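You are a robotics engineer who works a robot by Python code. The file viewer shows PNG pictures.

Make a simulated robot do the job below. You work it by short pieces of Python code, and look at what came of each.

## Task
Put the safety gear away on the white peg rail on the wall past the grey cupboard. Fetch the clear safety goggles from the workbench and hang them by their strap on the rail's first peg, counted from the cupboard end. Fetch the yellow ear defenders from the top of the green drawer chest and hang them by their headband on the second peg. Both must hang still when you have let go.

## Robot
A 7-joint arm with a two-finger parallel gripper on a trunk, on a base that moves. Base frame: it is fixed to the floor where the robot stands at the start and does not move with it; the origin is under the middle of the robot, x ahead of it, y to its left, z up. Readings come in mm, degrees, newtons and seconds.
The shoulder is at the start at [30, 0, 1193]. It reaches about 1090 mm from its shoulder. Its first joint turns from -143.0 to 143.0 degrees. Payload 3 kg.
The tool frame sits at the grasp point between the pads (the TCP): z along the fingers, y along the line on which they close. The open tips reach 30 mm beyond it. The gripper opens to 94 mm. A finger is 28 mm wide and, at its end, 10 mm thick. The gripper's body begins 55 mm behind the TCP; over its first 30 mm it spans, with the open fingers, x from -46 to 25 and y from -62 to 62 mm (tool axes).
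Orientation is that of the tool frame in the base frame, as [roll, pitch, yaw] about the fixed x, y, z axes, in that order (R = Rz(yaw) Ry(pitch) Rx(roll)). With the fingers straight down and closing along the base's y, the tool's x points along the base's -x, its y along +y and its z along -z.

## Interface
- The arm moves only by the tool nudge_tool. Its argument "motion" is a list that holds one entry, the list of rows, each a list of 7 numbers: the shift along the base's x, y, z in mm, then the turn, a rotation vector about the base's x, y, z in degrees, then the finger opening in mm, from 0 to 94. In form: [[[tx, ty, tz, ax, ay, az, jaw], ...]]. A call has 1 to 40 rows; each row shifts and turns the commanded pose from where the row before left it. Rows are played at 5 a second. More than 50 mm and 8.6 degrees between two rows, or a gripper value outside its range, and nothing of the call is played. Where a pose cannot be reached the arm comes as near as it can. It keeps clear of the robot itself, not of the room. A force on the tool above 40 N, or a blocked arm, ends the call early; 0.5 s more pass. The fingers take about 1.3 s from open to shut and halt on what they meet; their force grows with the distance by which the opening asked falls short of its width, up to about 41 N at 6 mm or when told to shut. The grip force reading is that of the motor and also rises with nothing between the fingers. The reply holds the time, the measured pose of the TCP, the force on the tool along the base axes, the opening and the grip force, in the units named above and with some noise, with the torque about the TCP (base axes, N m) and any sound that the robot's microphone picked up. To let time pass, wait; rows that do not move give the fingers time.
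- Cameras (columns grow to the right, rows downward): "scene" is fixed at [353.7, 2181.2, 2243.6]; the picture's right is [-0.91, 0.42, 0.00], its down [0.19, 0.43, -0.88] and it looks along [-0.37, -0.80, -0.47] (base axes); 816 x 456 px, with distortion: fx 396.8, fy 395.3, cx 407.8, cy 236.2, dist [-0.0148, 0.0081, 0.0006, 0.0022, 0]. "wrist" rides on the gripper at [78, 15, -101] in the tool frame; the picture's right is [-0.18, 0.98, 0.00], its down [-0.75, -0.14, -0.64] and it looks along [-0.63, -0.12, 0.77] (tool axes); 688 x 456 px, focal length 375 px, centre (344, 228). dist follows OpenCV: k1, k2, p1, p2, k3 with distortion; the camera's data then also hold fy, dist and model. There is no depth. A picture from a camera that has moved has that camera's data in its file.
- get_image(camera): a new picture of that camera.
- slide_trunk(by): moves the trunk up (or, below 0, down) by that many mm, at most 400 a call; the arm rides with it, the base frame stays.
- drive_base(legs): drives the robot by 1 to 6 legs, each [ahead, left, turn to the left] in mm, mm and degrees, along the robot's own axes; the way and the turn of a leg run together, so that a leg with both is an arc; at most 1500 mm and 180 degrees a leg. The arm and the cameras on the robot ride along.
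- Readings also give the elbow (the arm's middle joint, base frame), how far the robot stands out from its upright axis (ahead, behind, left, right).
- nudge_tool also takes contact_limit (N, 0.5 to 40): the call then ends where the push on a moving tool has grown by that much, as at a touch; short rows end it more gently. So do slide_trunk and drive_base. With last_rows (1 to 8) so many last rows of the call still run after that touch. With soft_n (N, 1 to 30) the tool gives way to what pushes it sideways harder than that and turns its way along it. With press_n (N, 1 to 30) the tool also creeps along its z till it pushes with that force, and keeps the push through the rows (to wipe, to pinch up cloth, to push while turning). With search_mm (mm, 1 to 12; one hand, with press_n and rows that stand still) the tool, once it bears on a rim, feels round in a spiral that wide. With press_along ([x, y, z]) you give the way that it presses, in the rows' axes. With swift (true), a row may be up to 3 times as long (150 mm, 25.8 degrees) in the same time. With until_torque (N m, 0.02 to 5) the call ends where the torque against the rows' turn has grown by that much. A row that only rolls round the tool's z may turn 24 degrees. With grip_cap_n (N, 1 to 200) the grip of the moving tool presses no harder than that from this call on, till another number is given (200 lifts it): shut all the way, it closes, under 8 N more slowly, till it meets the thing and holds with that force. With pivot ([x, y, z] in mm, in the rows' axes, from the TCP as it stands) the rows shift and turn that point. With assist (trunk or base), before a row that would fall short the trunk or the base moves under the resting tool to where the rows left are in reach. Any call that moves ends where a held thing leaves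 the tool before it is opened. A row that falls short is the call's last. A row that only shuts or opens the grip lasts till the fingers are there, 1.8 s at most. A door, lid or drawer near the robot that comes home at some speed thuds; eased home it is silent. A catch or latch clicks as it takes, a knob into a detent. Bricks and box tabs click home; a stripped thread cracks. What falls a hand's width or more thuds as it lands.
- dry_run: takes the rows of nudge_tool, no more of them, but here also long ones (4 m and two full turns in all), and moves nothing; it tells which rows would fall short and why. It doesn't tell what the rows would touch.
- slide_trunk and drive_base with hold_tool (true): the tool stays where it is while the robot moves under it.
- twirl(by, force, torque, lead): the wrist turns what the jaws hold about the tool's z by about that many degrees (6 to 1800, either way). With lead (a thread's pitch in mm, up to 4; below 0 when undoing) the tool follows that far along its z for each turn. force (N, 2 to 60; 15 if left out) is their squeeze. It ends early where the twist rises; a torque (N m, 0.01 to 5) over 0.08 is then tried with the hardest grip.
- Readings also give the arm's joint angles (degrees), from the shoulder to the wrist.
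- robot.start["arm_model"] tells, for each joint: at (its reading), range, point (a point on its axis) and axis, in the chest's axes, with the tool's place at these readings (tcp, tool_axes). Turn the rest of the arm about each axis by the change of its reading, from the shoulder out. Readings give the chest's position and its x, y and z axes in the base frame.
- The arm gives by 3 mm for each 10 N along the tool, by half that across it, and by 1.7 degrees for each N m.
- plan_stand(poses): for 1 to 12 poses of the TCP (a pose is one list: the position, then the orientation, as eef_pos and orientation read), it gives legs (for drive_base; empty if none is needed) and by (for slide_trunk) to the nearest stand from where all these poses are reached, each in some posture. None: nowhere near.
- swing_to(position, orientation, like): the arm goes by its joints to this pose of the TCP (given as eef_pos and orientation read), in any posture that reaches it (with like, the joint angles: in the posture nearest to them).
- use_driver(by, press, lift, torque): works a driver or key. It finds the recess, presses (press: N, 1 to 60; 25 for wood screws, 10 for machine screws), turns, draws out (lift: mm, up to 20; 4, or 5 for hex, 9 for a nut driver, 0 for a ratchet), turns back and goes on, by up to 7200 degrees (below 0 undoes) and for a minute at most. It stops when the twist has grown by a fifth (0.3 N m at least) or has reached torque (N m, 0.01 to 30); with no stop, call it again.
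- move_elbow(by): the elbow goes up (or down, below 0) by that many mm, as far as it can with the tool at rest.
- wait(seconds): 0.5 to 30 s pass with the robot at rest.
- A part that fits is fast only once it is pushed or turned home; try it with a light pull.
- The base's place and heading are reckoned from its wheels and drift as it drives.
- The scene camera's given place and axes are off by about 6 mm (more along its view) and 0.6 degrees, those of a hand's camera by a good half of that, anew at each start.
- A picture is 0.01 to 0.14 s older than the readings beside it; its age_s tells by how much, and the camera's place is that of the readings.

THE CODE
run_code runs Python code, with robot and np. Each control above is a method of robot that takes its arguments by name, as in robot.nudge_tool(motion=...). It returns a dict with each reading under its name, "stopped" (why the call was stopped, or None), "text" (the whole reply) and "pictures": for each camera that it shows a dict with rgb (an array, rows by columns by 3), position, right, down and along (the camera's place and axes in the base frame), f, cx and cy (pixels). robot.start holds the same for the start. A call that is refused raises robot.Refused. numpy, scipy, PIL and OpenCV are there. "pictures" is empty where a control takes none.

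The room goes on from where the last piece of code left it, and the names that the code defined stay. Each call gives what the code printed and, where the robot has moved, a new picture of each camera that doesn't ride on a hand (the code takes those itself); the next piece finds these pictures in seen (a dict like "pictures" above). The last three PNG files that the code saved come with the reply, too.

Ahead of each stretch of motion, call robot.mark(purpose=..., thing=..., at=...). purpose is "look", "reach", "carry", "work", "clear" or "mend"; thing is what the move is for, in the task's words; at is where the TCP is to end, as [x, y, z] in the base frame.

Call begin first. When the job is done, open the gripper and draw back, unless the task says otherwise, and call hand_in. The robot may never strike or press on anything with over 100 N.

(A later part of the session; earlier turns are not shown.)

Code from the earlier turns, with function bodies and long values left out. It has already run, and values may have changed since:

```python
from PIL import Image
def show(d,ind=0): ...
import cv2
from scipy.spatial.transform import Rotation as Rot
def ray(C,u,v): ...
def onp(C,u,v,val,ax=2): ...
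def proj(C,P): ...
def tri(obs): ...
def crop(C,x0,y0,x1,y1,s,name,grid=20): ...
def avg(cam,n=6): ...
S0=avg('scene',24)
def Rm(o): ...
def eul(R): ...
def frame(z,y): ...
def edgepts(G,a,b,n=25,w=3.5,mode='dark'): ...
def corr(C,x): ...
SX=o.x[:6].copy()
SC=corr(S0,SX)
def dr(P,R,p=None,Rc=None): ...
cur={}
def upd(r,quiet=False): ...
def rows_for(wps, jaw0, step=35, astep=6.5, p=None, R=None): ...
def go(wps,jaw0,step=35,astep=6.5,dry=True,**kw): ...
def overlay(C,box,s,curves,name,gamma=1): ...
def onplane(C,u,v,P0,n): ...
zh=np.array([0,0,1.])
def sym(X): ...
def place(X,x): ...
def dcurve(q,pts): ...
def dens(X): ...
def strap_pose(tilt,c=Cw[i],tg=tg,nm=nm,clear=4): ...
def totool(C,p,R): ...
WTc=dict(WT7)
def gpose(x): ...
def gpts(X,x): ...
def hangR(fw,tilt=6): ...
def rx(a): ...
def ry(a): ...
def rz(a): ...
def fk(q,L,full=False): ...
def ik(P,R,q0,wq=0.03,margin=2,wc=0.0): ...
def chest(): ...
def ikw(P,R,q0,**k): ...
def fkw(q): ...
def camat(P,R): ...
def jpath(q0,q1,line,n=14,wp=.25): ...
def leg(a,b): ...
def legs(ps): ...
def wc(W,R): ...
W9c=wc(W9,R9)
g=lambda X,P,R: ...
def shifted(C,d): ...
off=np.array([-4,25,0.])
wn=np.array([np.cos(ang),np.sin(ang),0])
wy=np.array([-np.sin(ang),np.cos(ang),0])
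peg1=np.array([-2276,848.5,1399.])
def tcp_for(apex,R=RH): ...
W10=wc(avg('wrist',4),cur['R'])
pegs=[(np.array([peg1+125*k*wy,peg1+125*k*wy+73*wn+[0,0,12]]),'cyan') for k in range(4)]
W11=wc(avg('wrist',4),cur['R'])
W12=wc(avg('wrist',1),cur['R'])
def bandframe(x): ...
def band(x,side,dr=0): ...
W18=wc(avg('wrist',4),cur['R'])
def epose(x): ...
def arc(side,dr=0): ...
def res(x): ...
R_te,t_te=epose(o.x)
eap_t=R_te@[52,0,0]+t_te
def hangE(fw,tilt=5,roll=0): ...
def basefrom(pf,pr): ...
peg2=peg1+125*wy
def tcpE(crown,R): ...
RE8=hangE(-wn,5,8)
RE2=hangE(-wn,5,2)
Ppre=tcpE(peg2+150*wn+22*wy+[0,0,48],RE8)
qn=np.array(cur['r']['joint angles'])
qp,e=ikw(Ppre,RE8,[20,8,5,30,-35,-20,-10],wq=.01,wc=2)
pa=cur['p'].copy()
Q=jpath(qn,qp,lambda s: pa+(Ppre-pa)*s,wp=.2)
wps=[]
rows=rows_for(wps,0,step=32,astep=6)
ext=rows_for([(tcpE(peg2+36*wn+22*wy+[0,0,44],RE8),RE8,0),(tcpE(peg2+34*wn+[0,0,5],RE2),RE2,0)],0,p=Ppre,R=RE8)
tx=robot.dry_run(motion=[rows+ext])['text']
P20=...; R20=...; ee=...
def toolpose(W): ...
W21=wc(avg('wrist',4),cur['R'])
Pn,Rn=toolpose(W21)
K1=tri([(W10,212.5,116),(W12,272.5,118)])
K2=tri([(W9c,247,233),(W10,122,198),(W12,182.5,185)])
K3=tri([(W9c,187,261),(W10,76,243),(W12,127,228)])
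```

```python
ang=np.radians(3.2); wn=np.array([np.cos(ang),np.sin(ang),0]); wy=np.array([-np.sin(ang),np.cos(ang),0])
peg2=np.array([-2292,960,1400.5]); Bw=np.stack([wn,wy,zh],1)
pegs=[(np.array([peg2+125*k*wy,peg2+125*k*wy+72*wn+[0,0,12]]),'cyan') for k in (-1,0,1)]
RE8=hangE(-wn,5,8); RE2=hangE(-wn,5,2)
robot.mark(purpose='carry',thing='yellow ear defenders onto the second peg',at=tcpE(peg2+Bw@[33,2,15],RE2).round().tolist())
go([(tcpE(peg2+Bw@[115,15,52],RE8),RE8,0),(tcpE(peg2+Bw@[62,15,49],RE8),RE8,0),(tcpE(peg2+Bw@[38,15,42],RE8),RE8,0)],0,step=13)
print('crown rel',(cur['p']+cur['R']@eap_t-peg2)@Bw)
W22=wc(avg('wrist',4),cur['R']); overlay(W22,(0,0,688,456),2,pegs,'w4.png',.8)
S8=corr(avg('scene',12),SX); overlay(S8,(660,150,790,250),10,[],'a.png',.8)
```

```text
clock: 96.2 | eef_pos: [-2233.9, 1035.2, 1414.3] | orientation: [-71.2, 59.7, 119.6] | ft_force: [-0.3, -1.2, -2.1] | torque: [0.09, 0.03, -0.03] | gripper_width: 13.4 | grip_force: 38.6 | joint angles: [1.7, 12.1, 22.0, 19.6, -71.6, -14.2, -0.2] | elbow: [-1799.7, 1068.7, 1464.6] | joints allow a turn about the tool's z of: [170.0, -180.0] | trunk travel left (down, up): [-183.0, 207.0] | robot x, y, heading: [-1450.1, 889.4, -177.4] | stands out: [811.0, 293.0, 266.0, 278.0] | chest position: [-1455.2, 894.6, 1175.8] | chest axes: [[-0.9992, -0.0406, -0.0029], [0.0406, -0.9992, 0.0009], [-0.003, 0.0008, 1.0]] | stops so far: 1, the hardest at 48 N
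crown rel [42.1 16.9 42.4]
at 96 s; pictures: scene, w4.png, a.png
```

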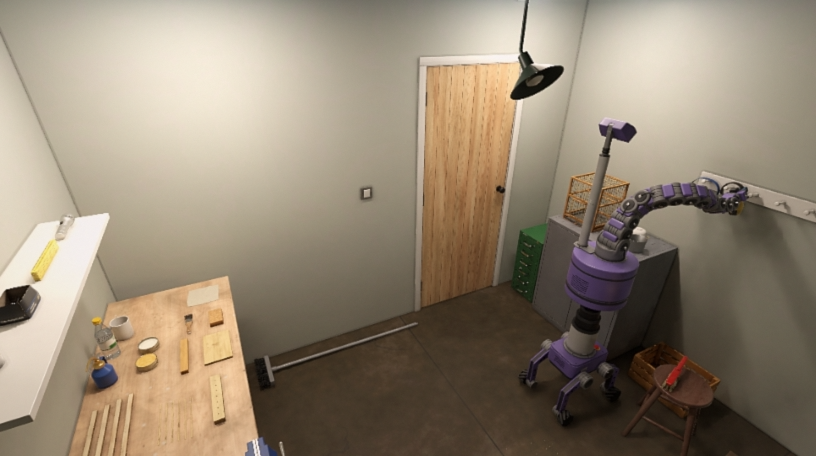

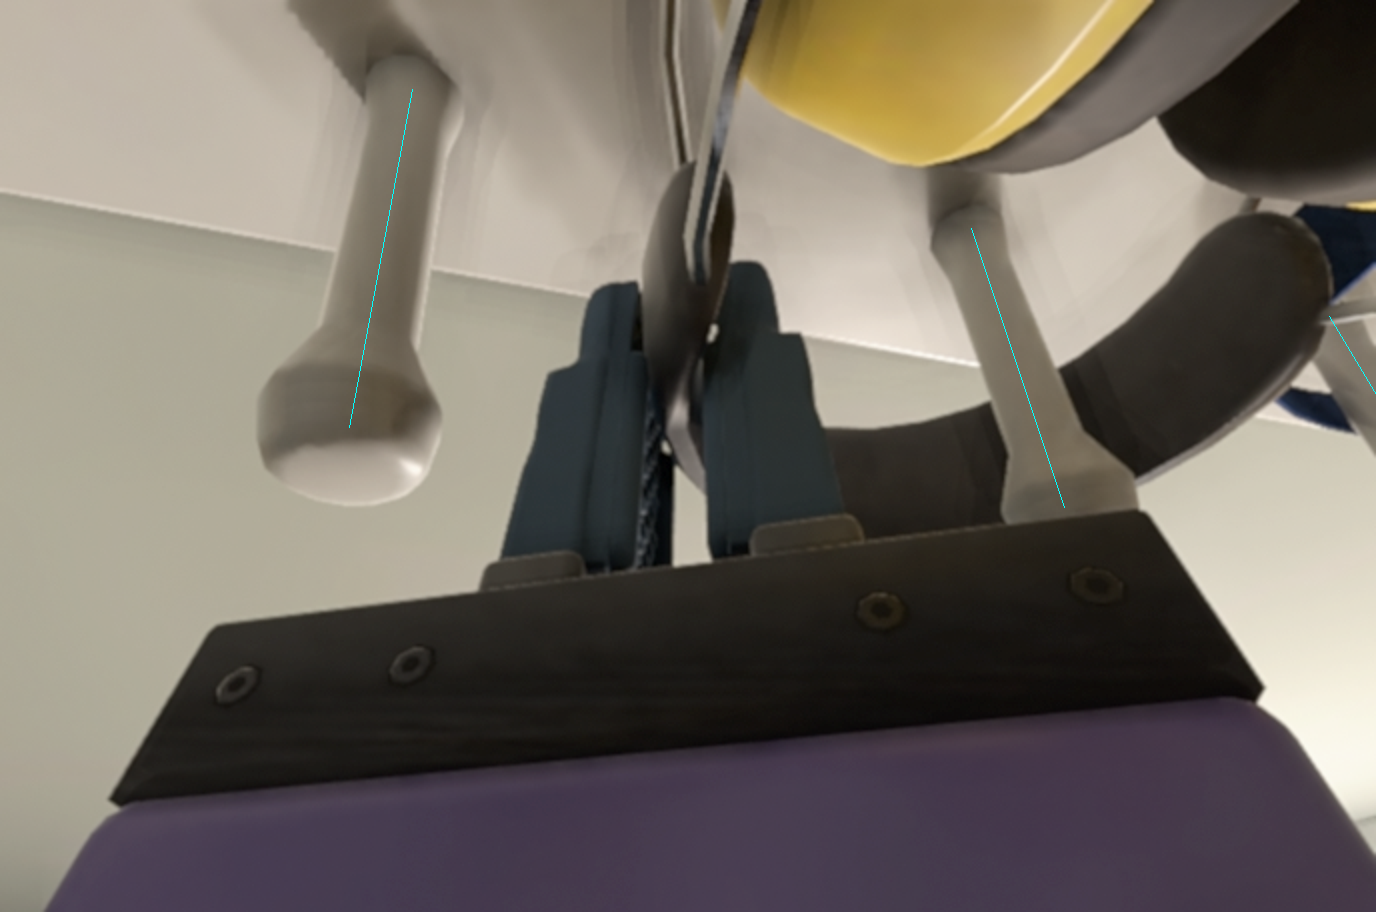

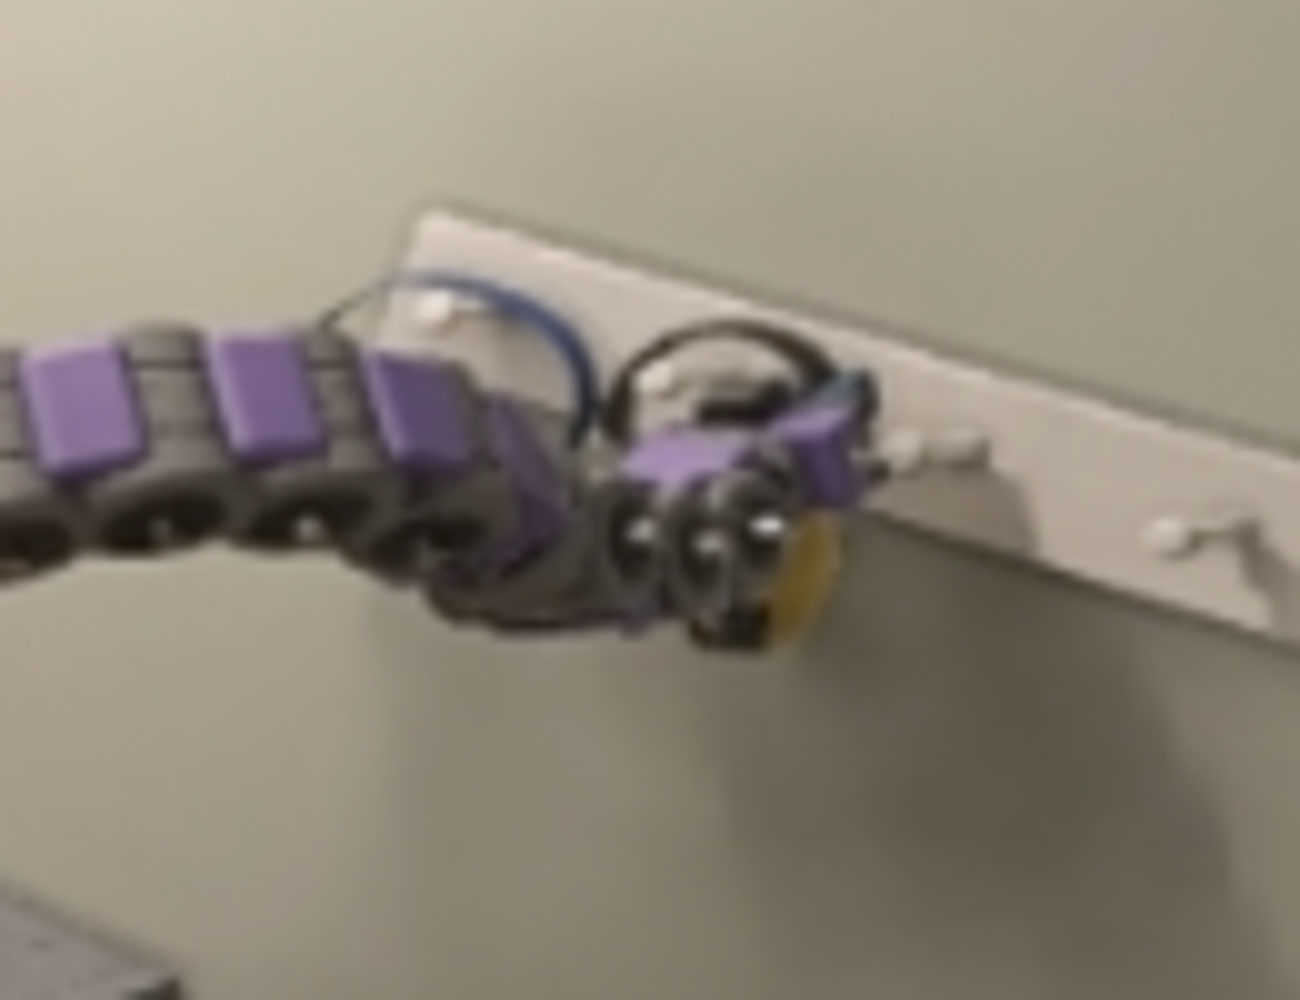

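```python
go([(tcpE(peg2+Bw@[33,3,27],RE2),RE2,0),(tcpE(peg2+Bw@[32,2,6],RE2),RE2,0)],0,step=2.5,astep=1,contact_limit=2.8)
print('crown rel',(cur['p']+cur['R']@eap_t-peg2)@Bw)
W23=wc(avg('wrist',4),cur['R']); overlay(W23,(0,0,688,456),2,pegs,'w4.png',.8)
S8=corr(avg('scene',12),SX); overlay(S8,(660,150,790,250),10,[],'a.png',.8)
```

```text
clock: 100.5 | eef_pos: [-2244.5, 1015.2, 1383.4] | orientation: [-65.3, 65.2, 124.2] | ft_force: [0.0, -1.3, -1.7] | torque: [0.01, -0.02, -0.01] | gripper_width: 13.4 | grip_force: 38.5 | joint angles: [-3.0, 12.7, 24.6, 20.0, -65.8, -14.6, -4.1] | elbow: [-1809.6, 1053.4, 1442.9] | joints allow a turn about the tool's z of: [170.0, -170.0] | trunk travel left (down, up): [-184.0, 206.0] | robot x, y, heading: [-1450.1, 889.4, -177.4] | stands out: [821.0, 293.0, 266.0, 268.0] | chest position: [-1455.0, 894.3, 1175.8] | chest axes: [[-0.9992, -0.0406, -0.0028], [0.0406, -0.9992, 0.0007], [-0.0028, 0.0005, 1.0]] | stops so far: 1, the hardest at 48 N | stopped in row 19: the force on the tool changed by as much as was asked; the commanded pose now lies on the row's line, as far along as the tool got
crown rel [29.6  1.1 17.1]
at 100 s; pictures: scene, w4.png, a.png
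```

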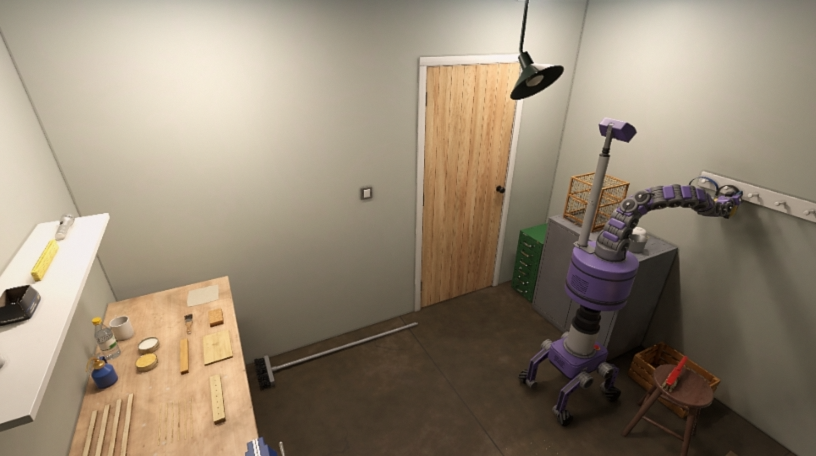

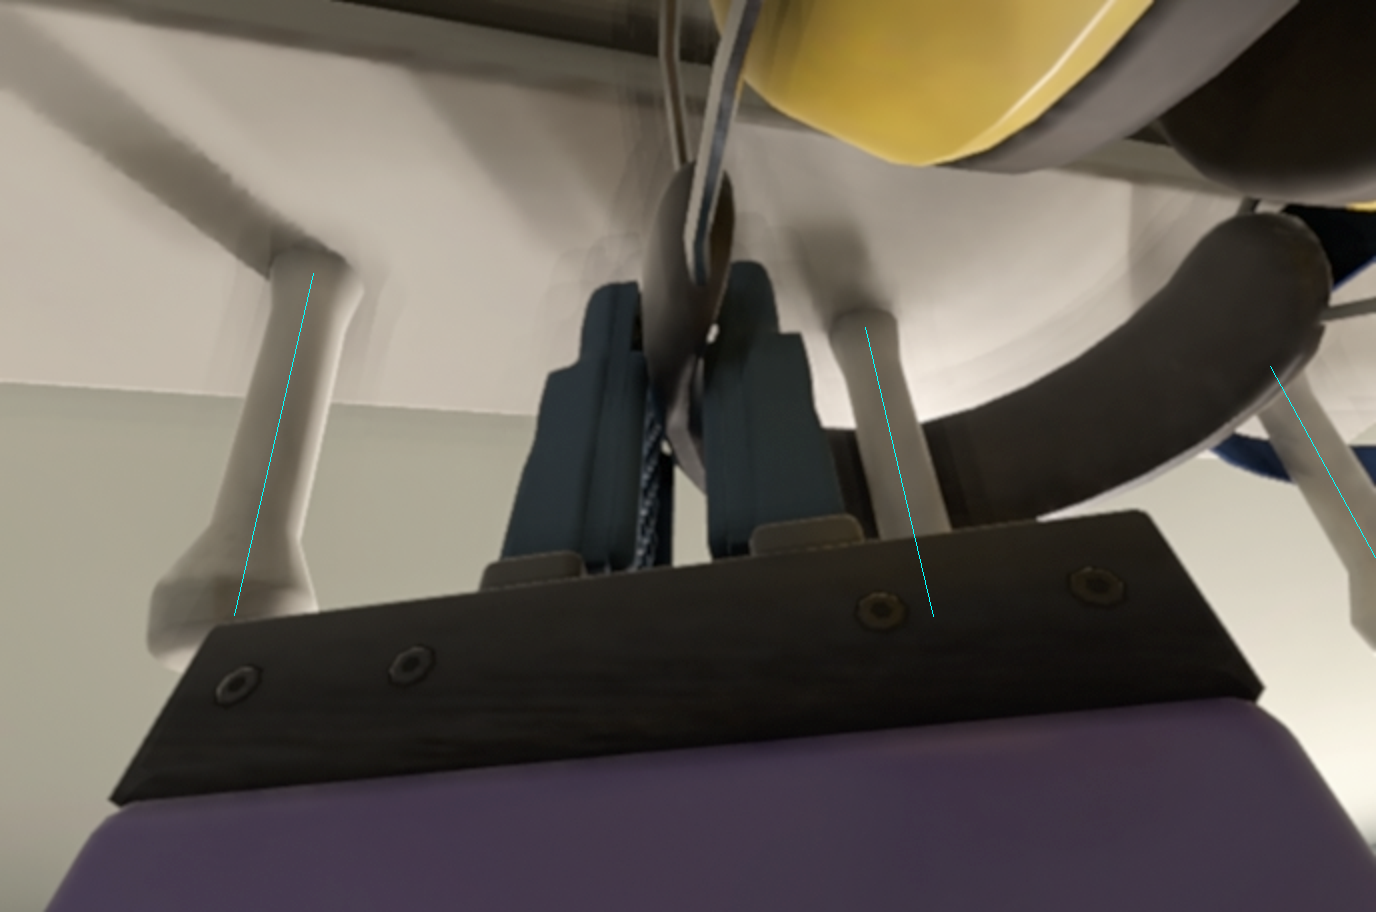

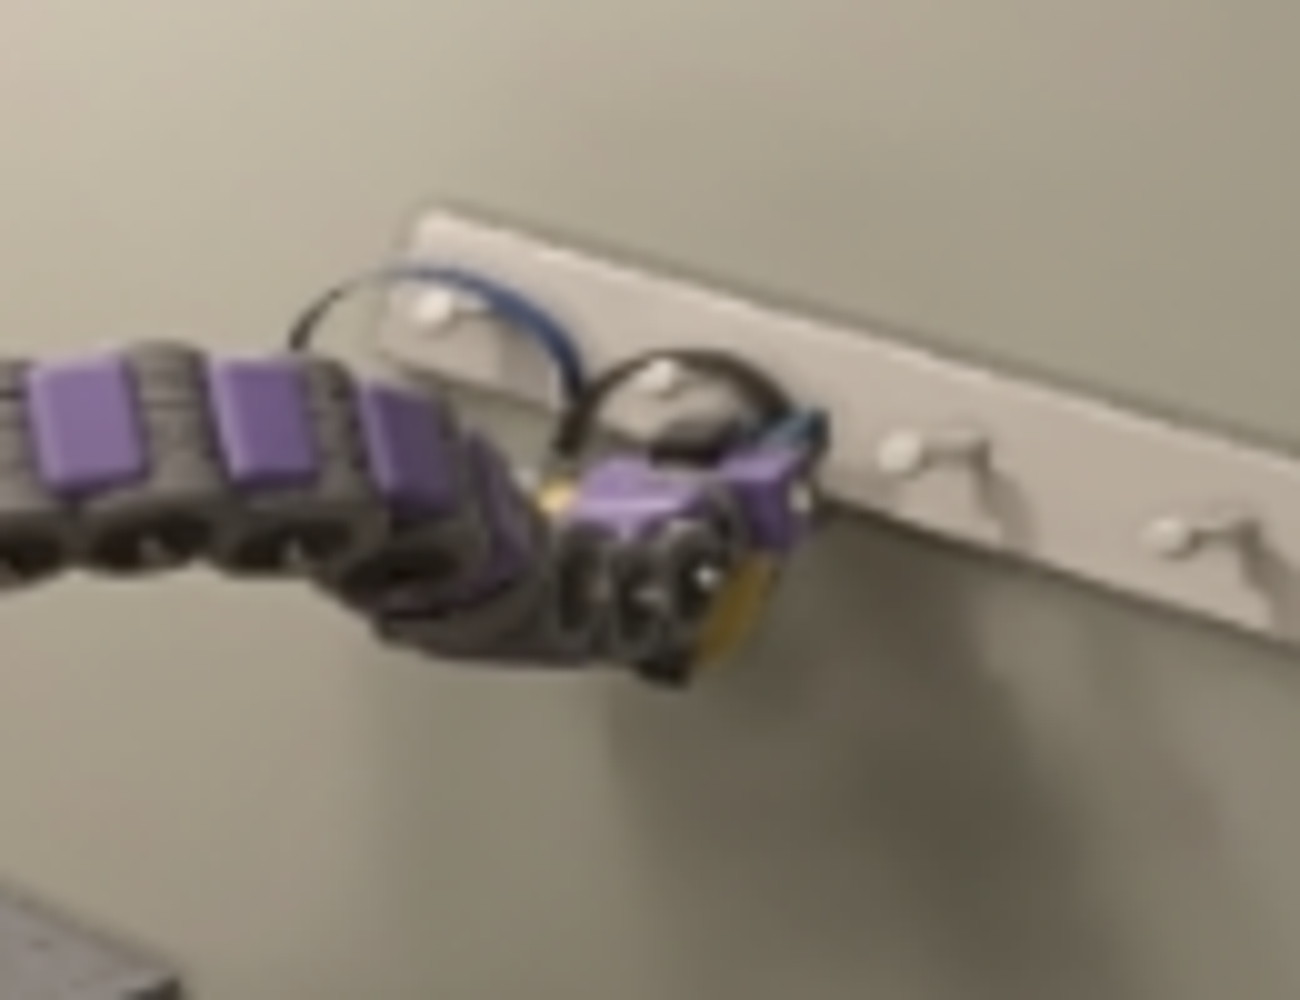

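```python
pr=cur['p'].copy(); Rr=cur['R'].copy()
back=-Rr[:,2]
robot.mark(purpose='clear',thing='yellow ear defenders',at=(pr+160*back).round().tolist())
rows=[[0,0,0,0,0,0,j] for j in (18,24,32,38,38)]+rows_for([(pr+45*back,Rr,38),(pr+160*back,Rr,70)],38,step=18)
tx=robot.dry_run(motion=[rows])['text']; print(tx)
if 'every row' in tx:
    upd(robot.nudge_tool(motion=[rows]))
    W24=wc(avg('wrist',1),cur['R']); overlay(W24,(0,0,688,456),2,[],'w4.png',.8)
    S8=corr(avg('scene',8),SX); overlay(S8,(660,150,790,250),10,[],'a.png',.8)
```

```text
every row is in reach
clock: 104.8 | eef_pos: [-2091.9, 1046.3, 1355.4] | orientation: [-65.3, 65.4, 124.6] | ft_force: [0.5, 0.4, -0.3] | torque: [-0.01, 0.0, -0.01] | gripper_width: 70.5 | grip_force: 0.0 | joint angles: [22.2, 8.5, 29.1, 30.4, -73.1, -16.1, -25.6] | elbow: [-1680.3, 1141.2, 1435.9] | joints allow a turn about the tool's z of: [200.0, -210.0] | trunk travel left (down, up): [-184.0, 206.0] | robot x, y, heading: [-1450.1, 889.4, -177.4] | stands out: [670.0, 294.0, 266.0, 330.0] | chest position: [-1453.7, 893.6, 1180.8] | chest axes: [[-0.9992, -0.0406, -0.0019], [0.0406, -0.9992, 0.0012], [-0.0019, 0.0011, 1.0]] | stops so far: 1, the hardest at 48 N
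at 105 s; pictures: scene, w4.png, a.png
```

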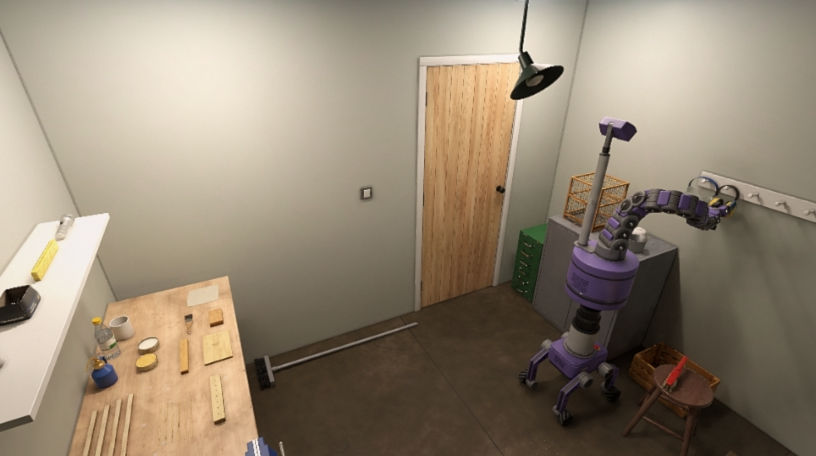

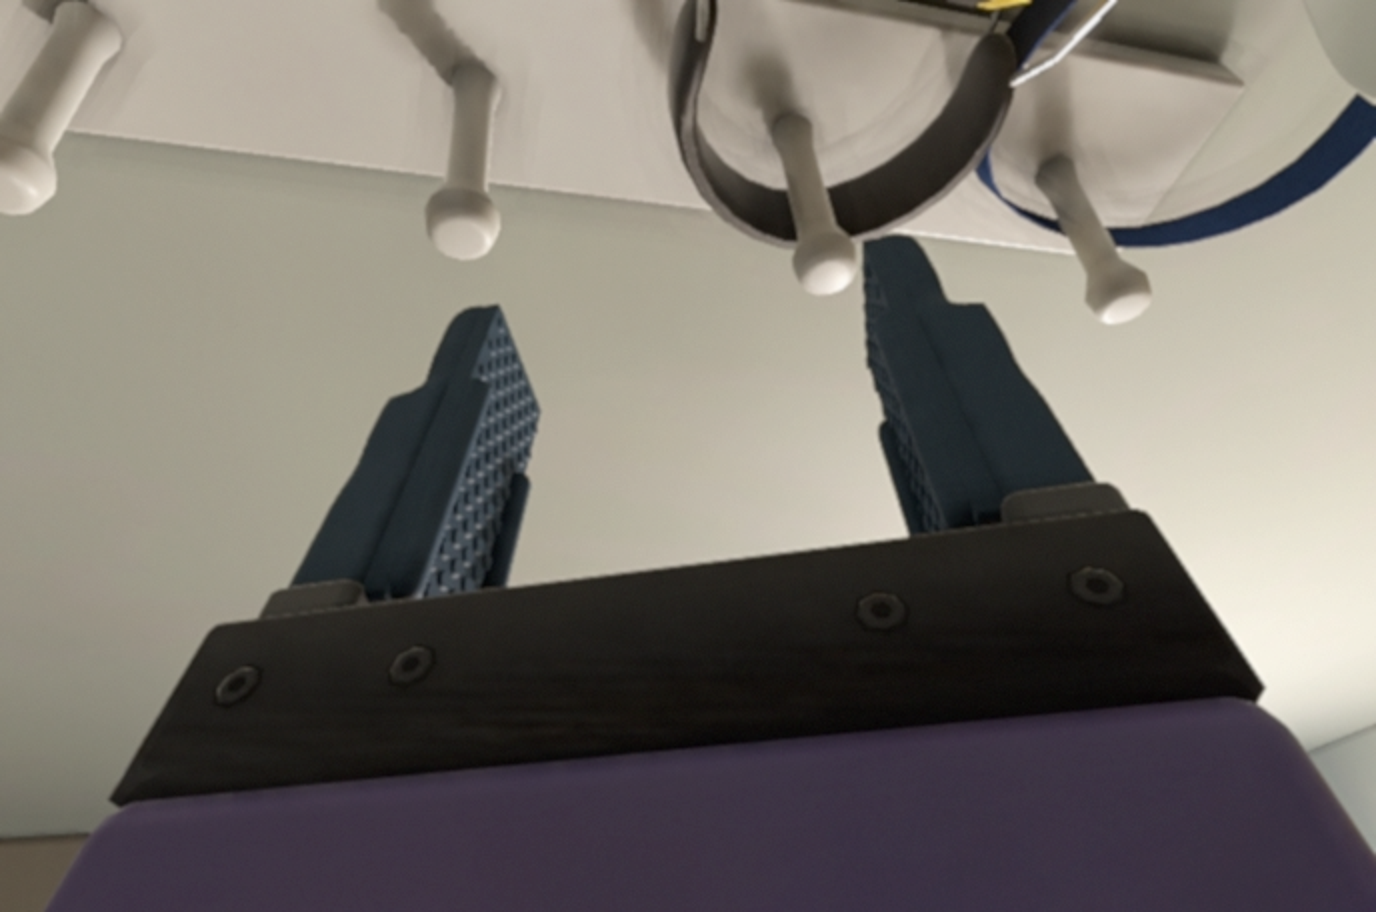

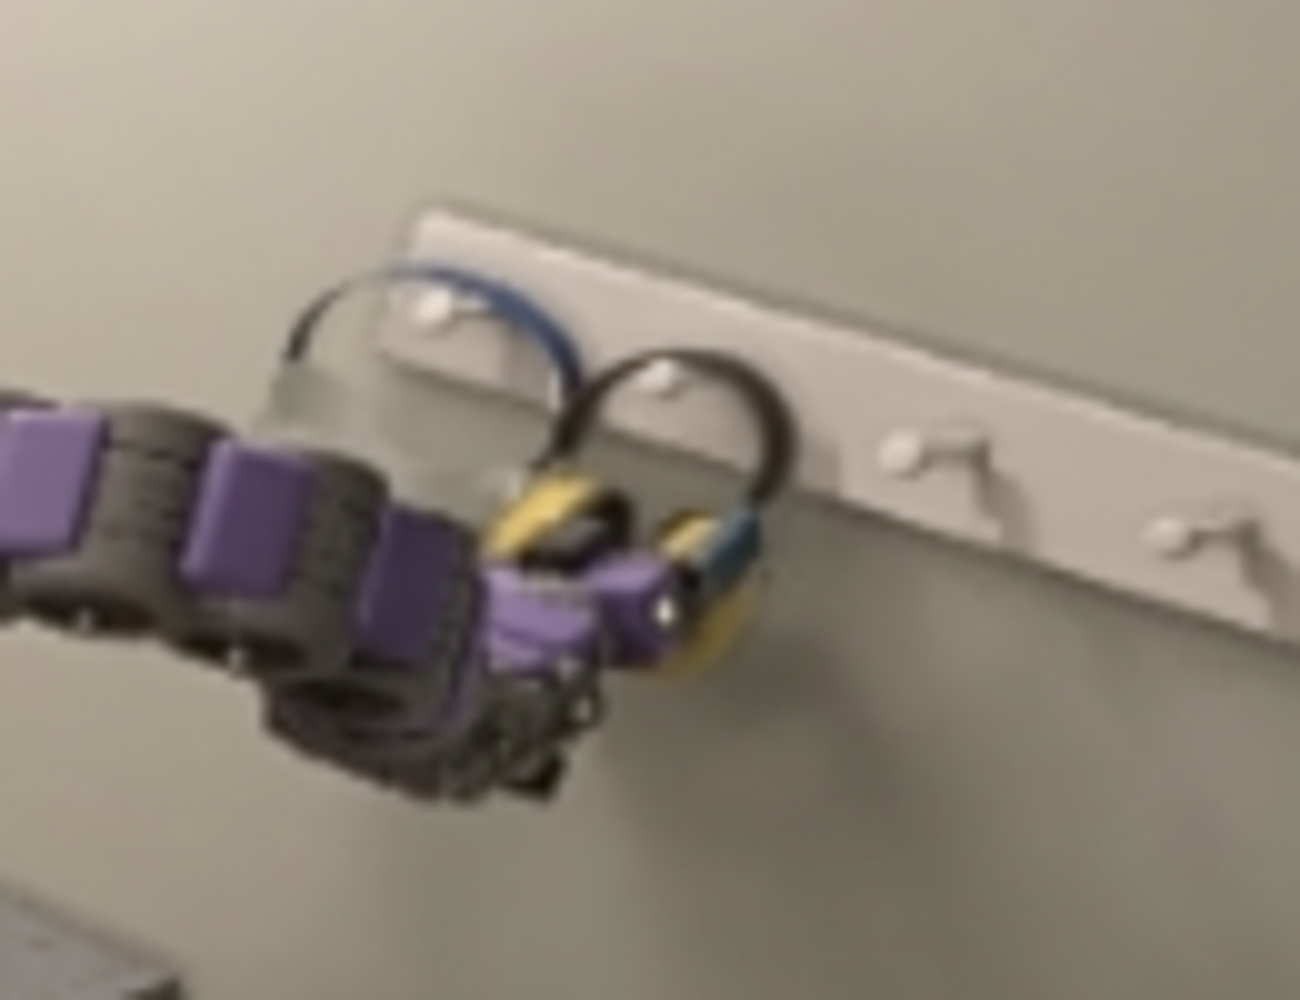

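```python
ims=[]
for k in range(3):
    robot.wait(seconds=0.8 if k else 2); ims.append(avg('wrist',2)['rgb'])
g_=[cv2.cvtColor(a,cv2.COLOR_RGB2GRAY).astype(np.float32) for a in ims]
for n,(x0,y0,x1,y1) in dict(band=(325,0,385,110),band2=(440,10,510,100),strap=(600,40,688,130),peg3=(200,20,260,135)).items():
    w=cv2.createHanningWindow((x1-x0,y1-y0),cv2.CV_32F)
    print(n,[np.round(cv2.phaseCorrelate(g_[0][y0:y1,x0:x1].copy(),h[y0:y1,x0:x1].copy(),w)[0],2).tolist() for h in g_[1:]])
Sf=avg('scene',8)
d=np.abs(Sf['rgb'].astype(int)-S0['rgb'].astype(int)).max(2)
Image.fromarray(np.clip(d*4,0,255).astype(np.uint8)).resize((1632,912)).save('a.png')
Image.fromarray(ims[-1]).resize((1376,912)).save('w4.png')
```

```text
band [[0.0, -0.04], [-0.07, -0.02]]
band2 [[-0.08, -0.01], [-0.09, 0.04]]
strap [[0.11, -0.0], [-0.14, 0.03]]
peg3 [[-0.01, -0.02], [-0.08, 0.03]]
at 108 s; pictures: scene, a.png, w4.png
```

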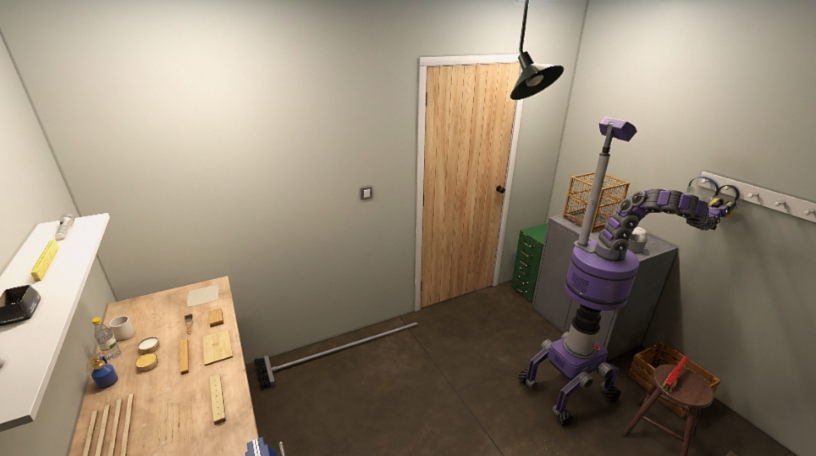

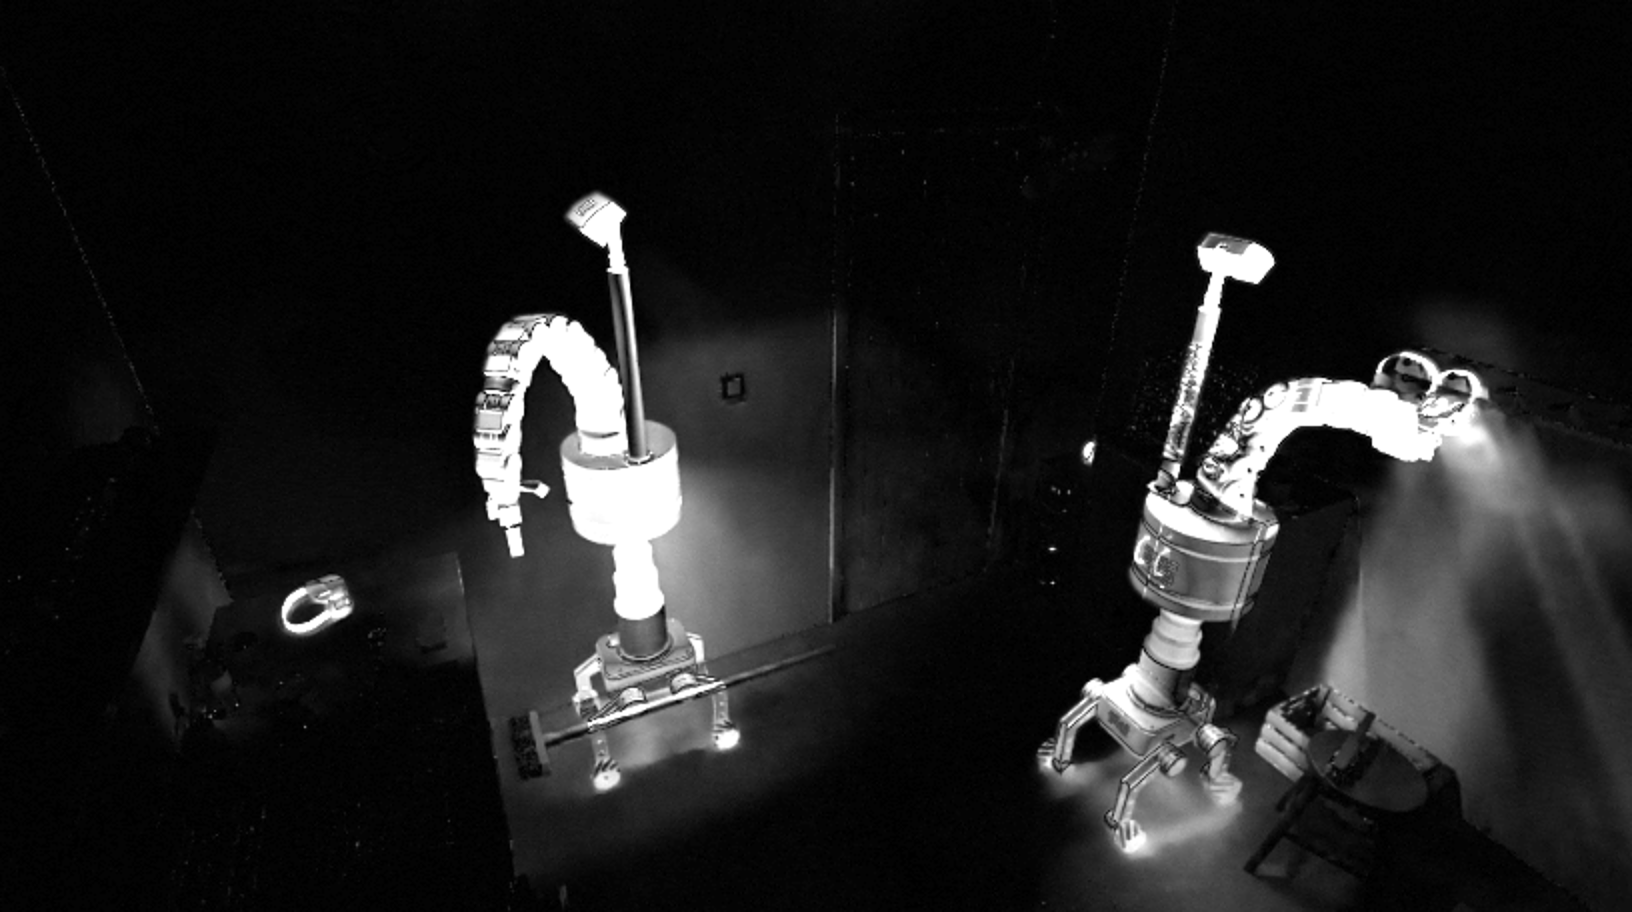

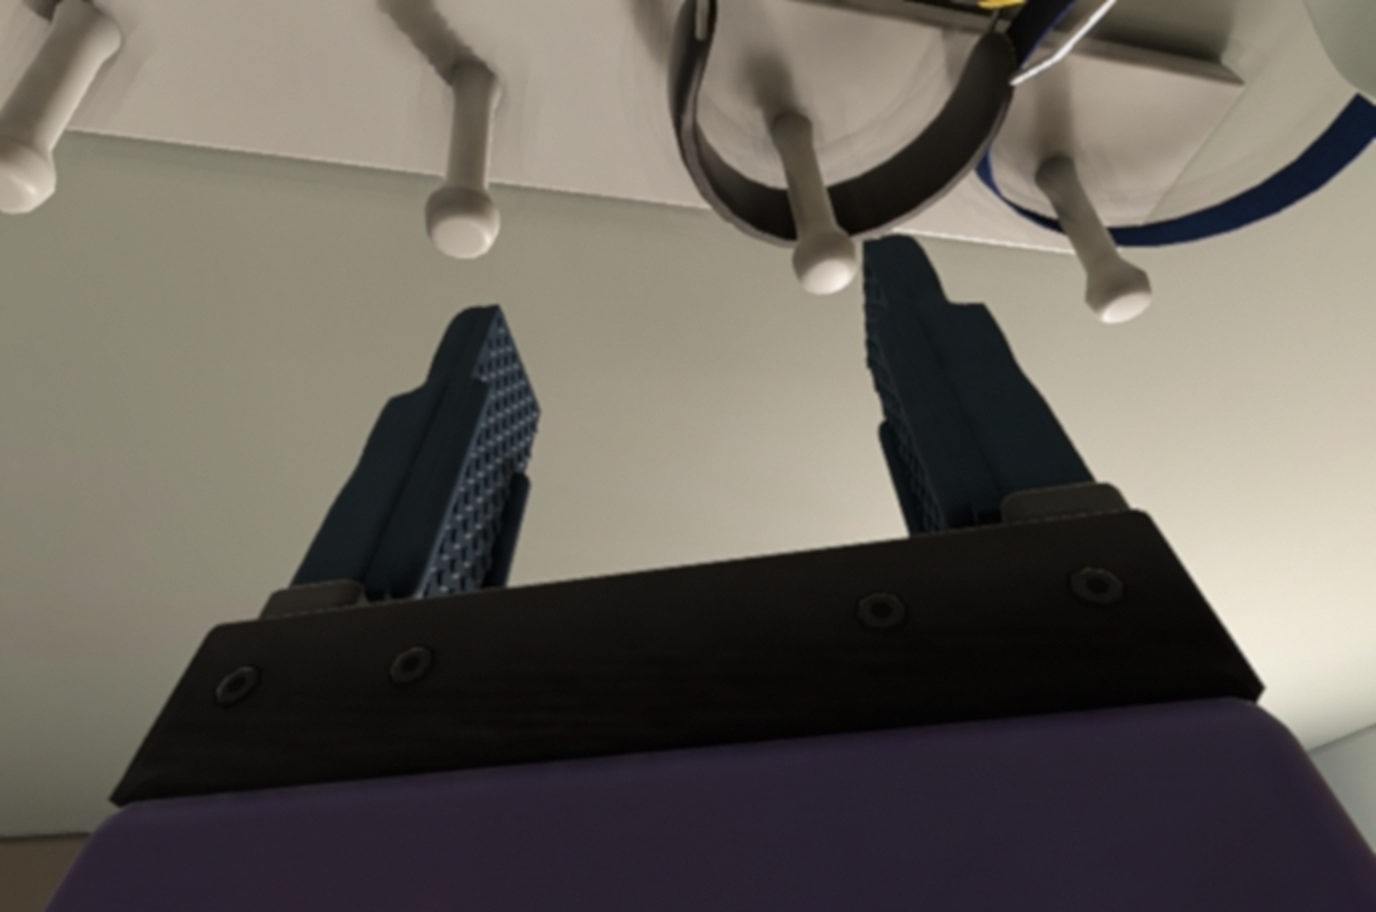

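Request:
hand_in()

```text
Handed in.
```

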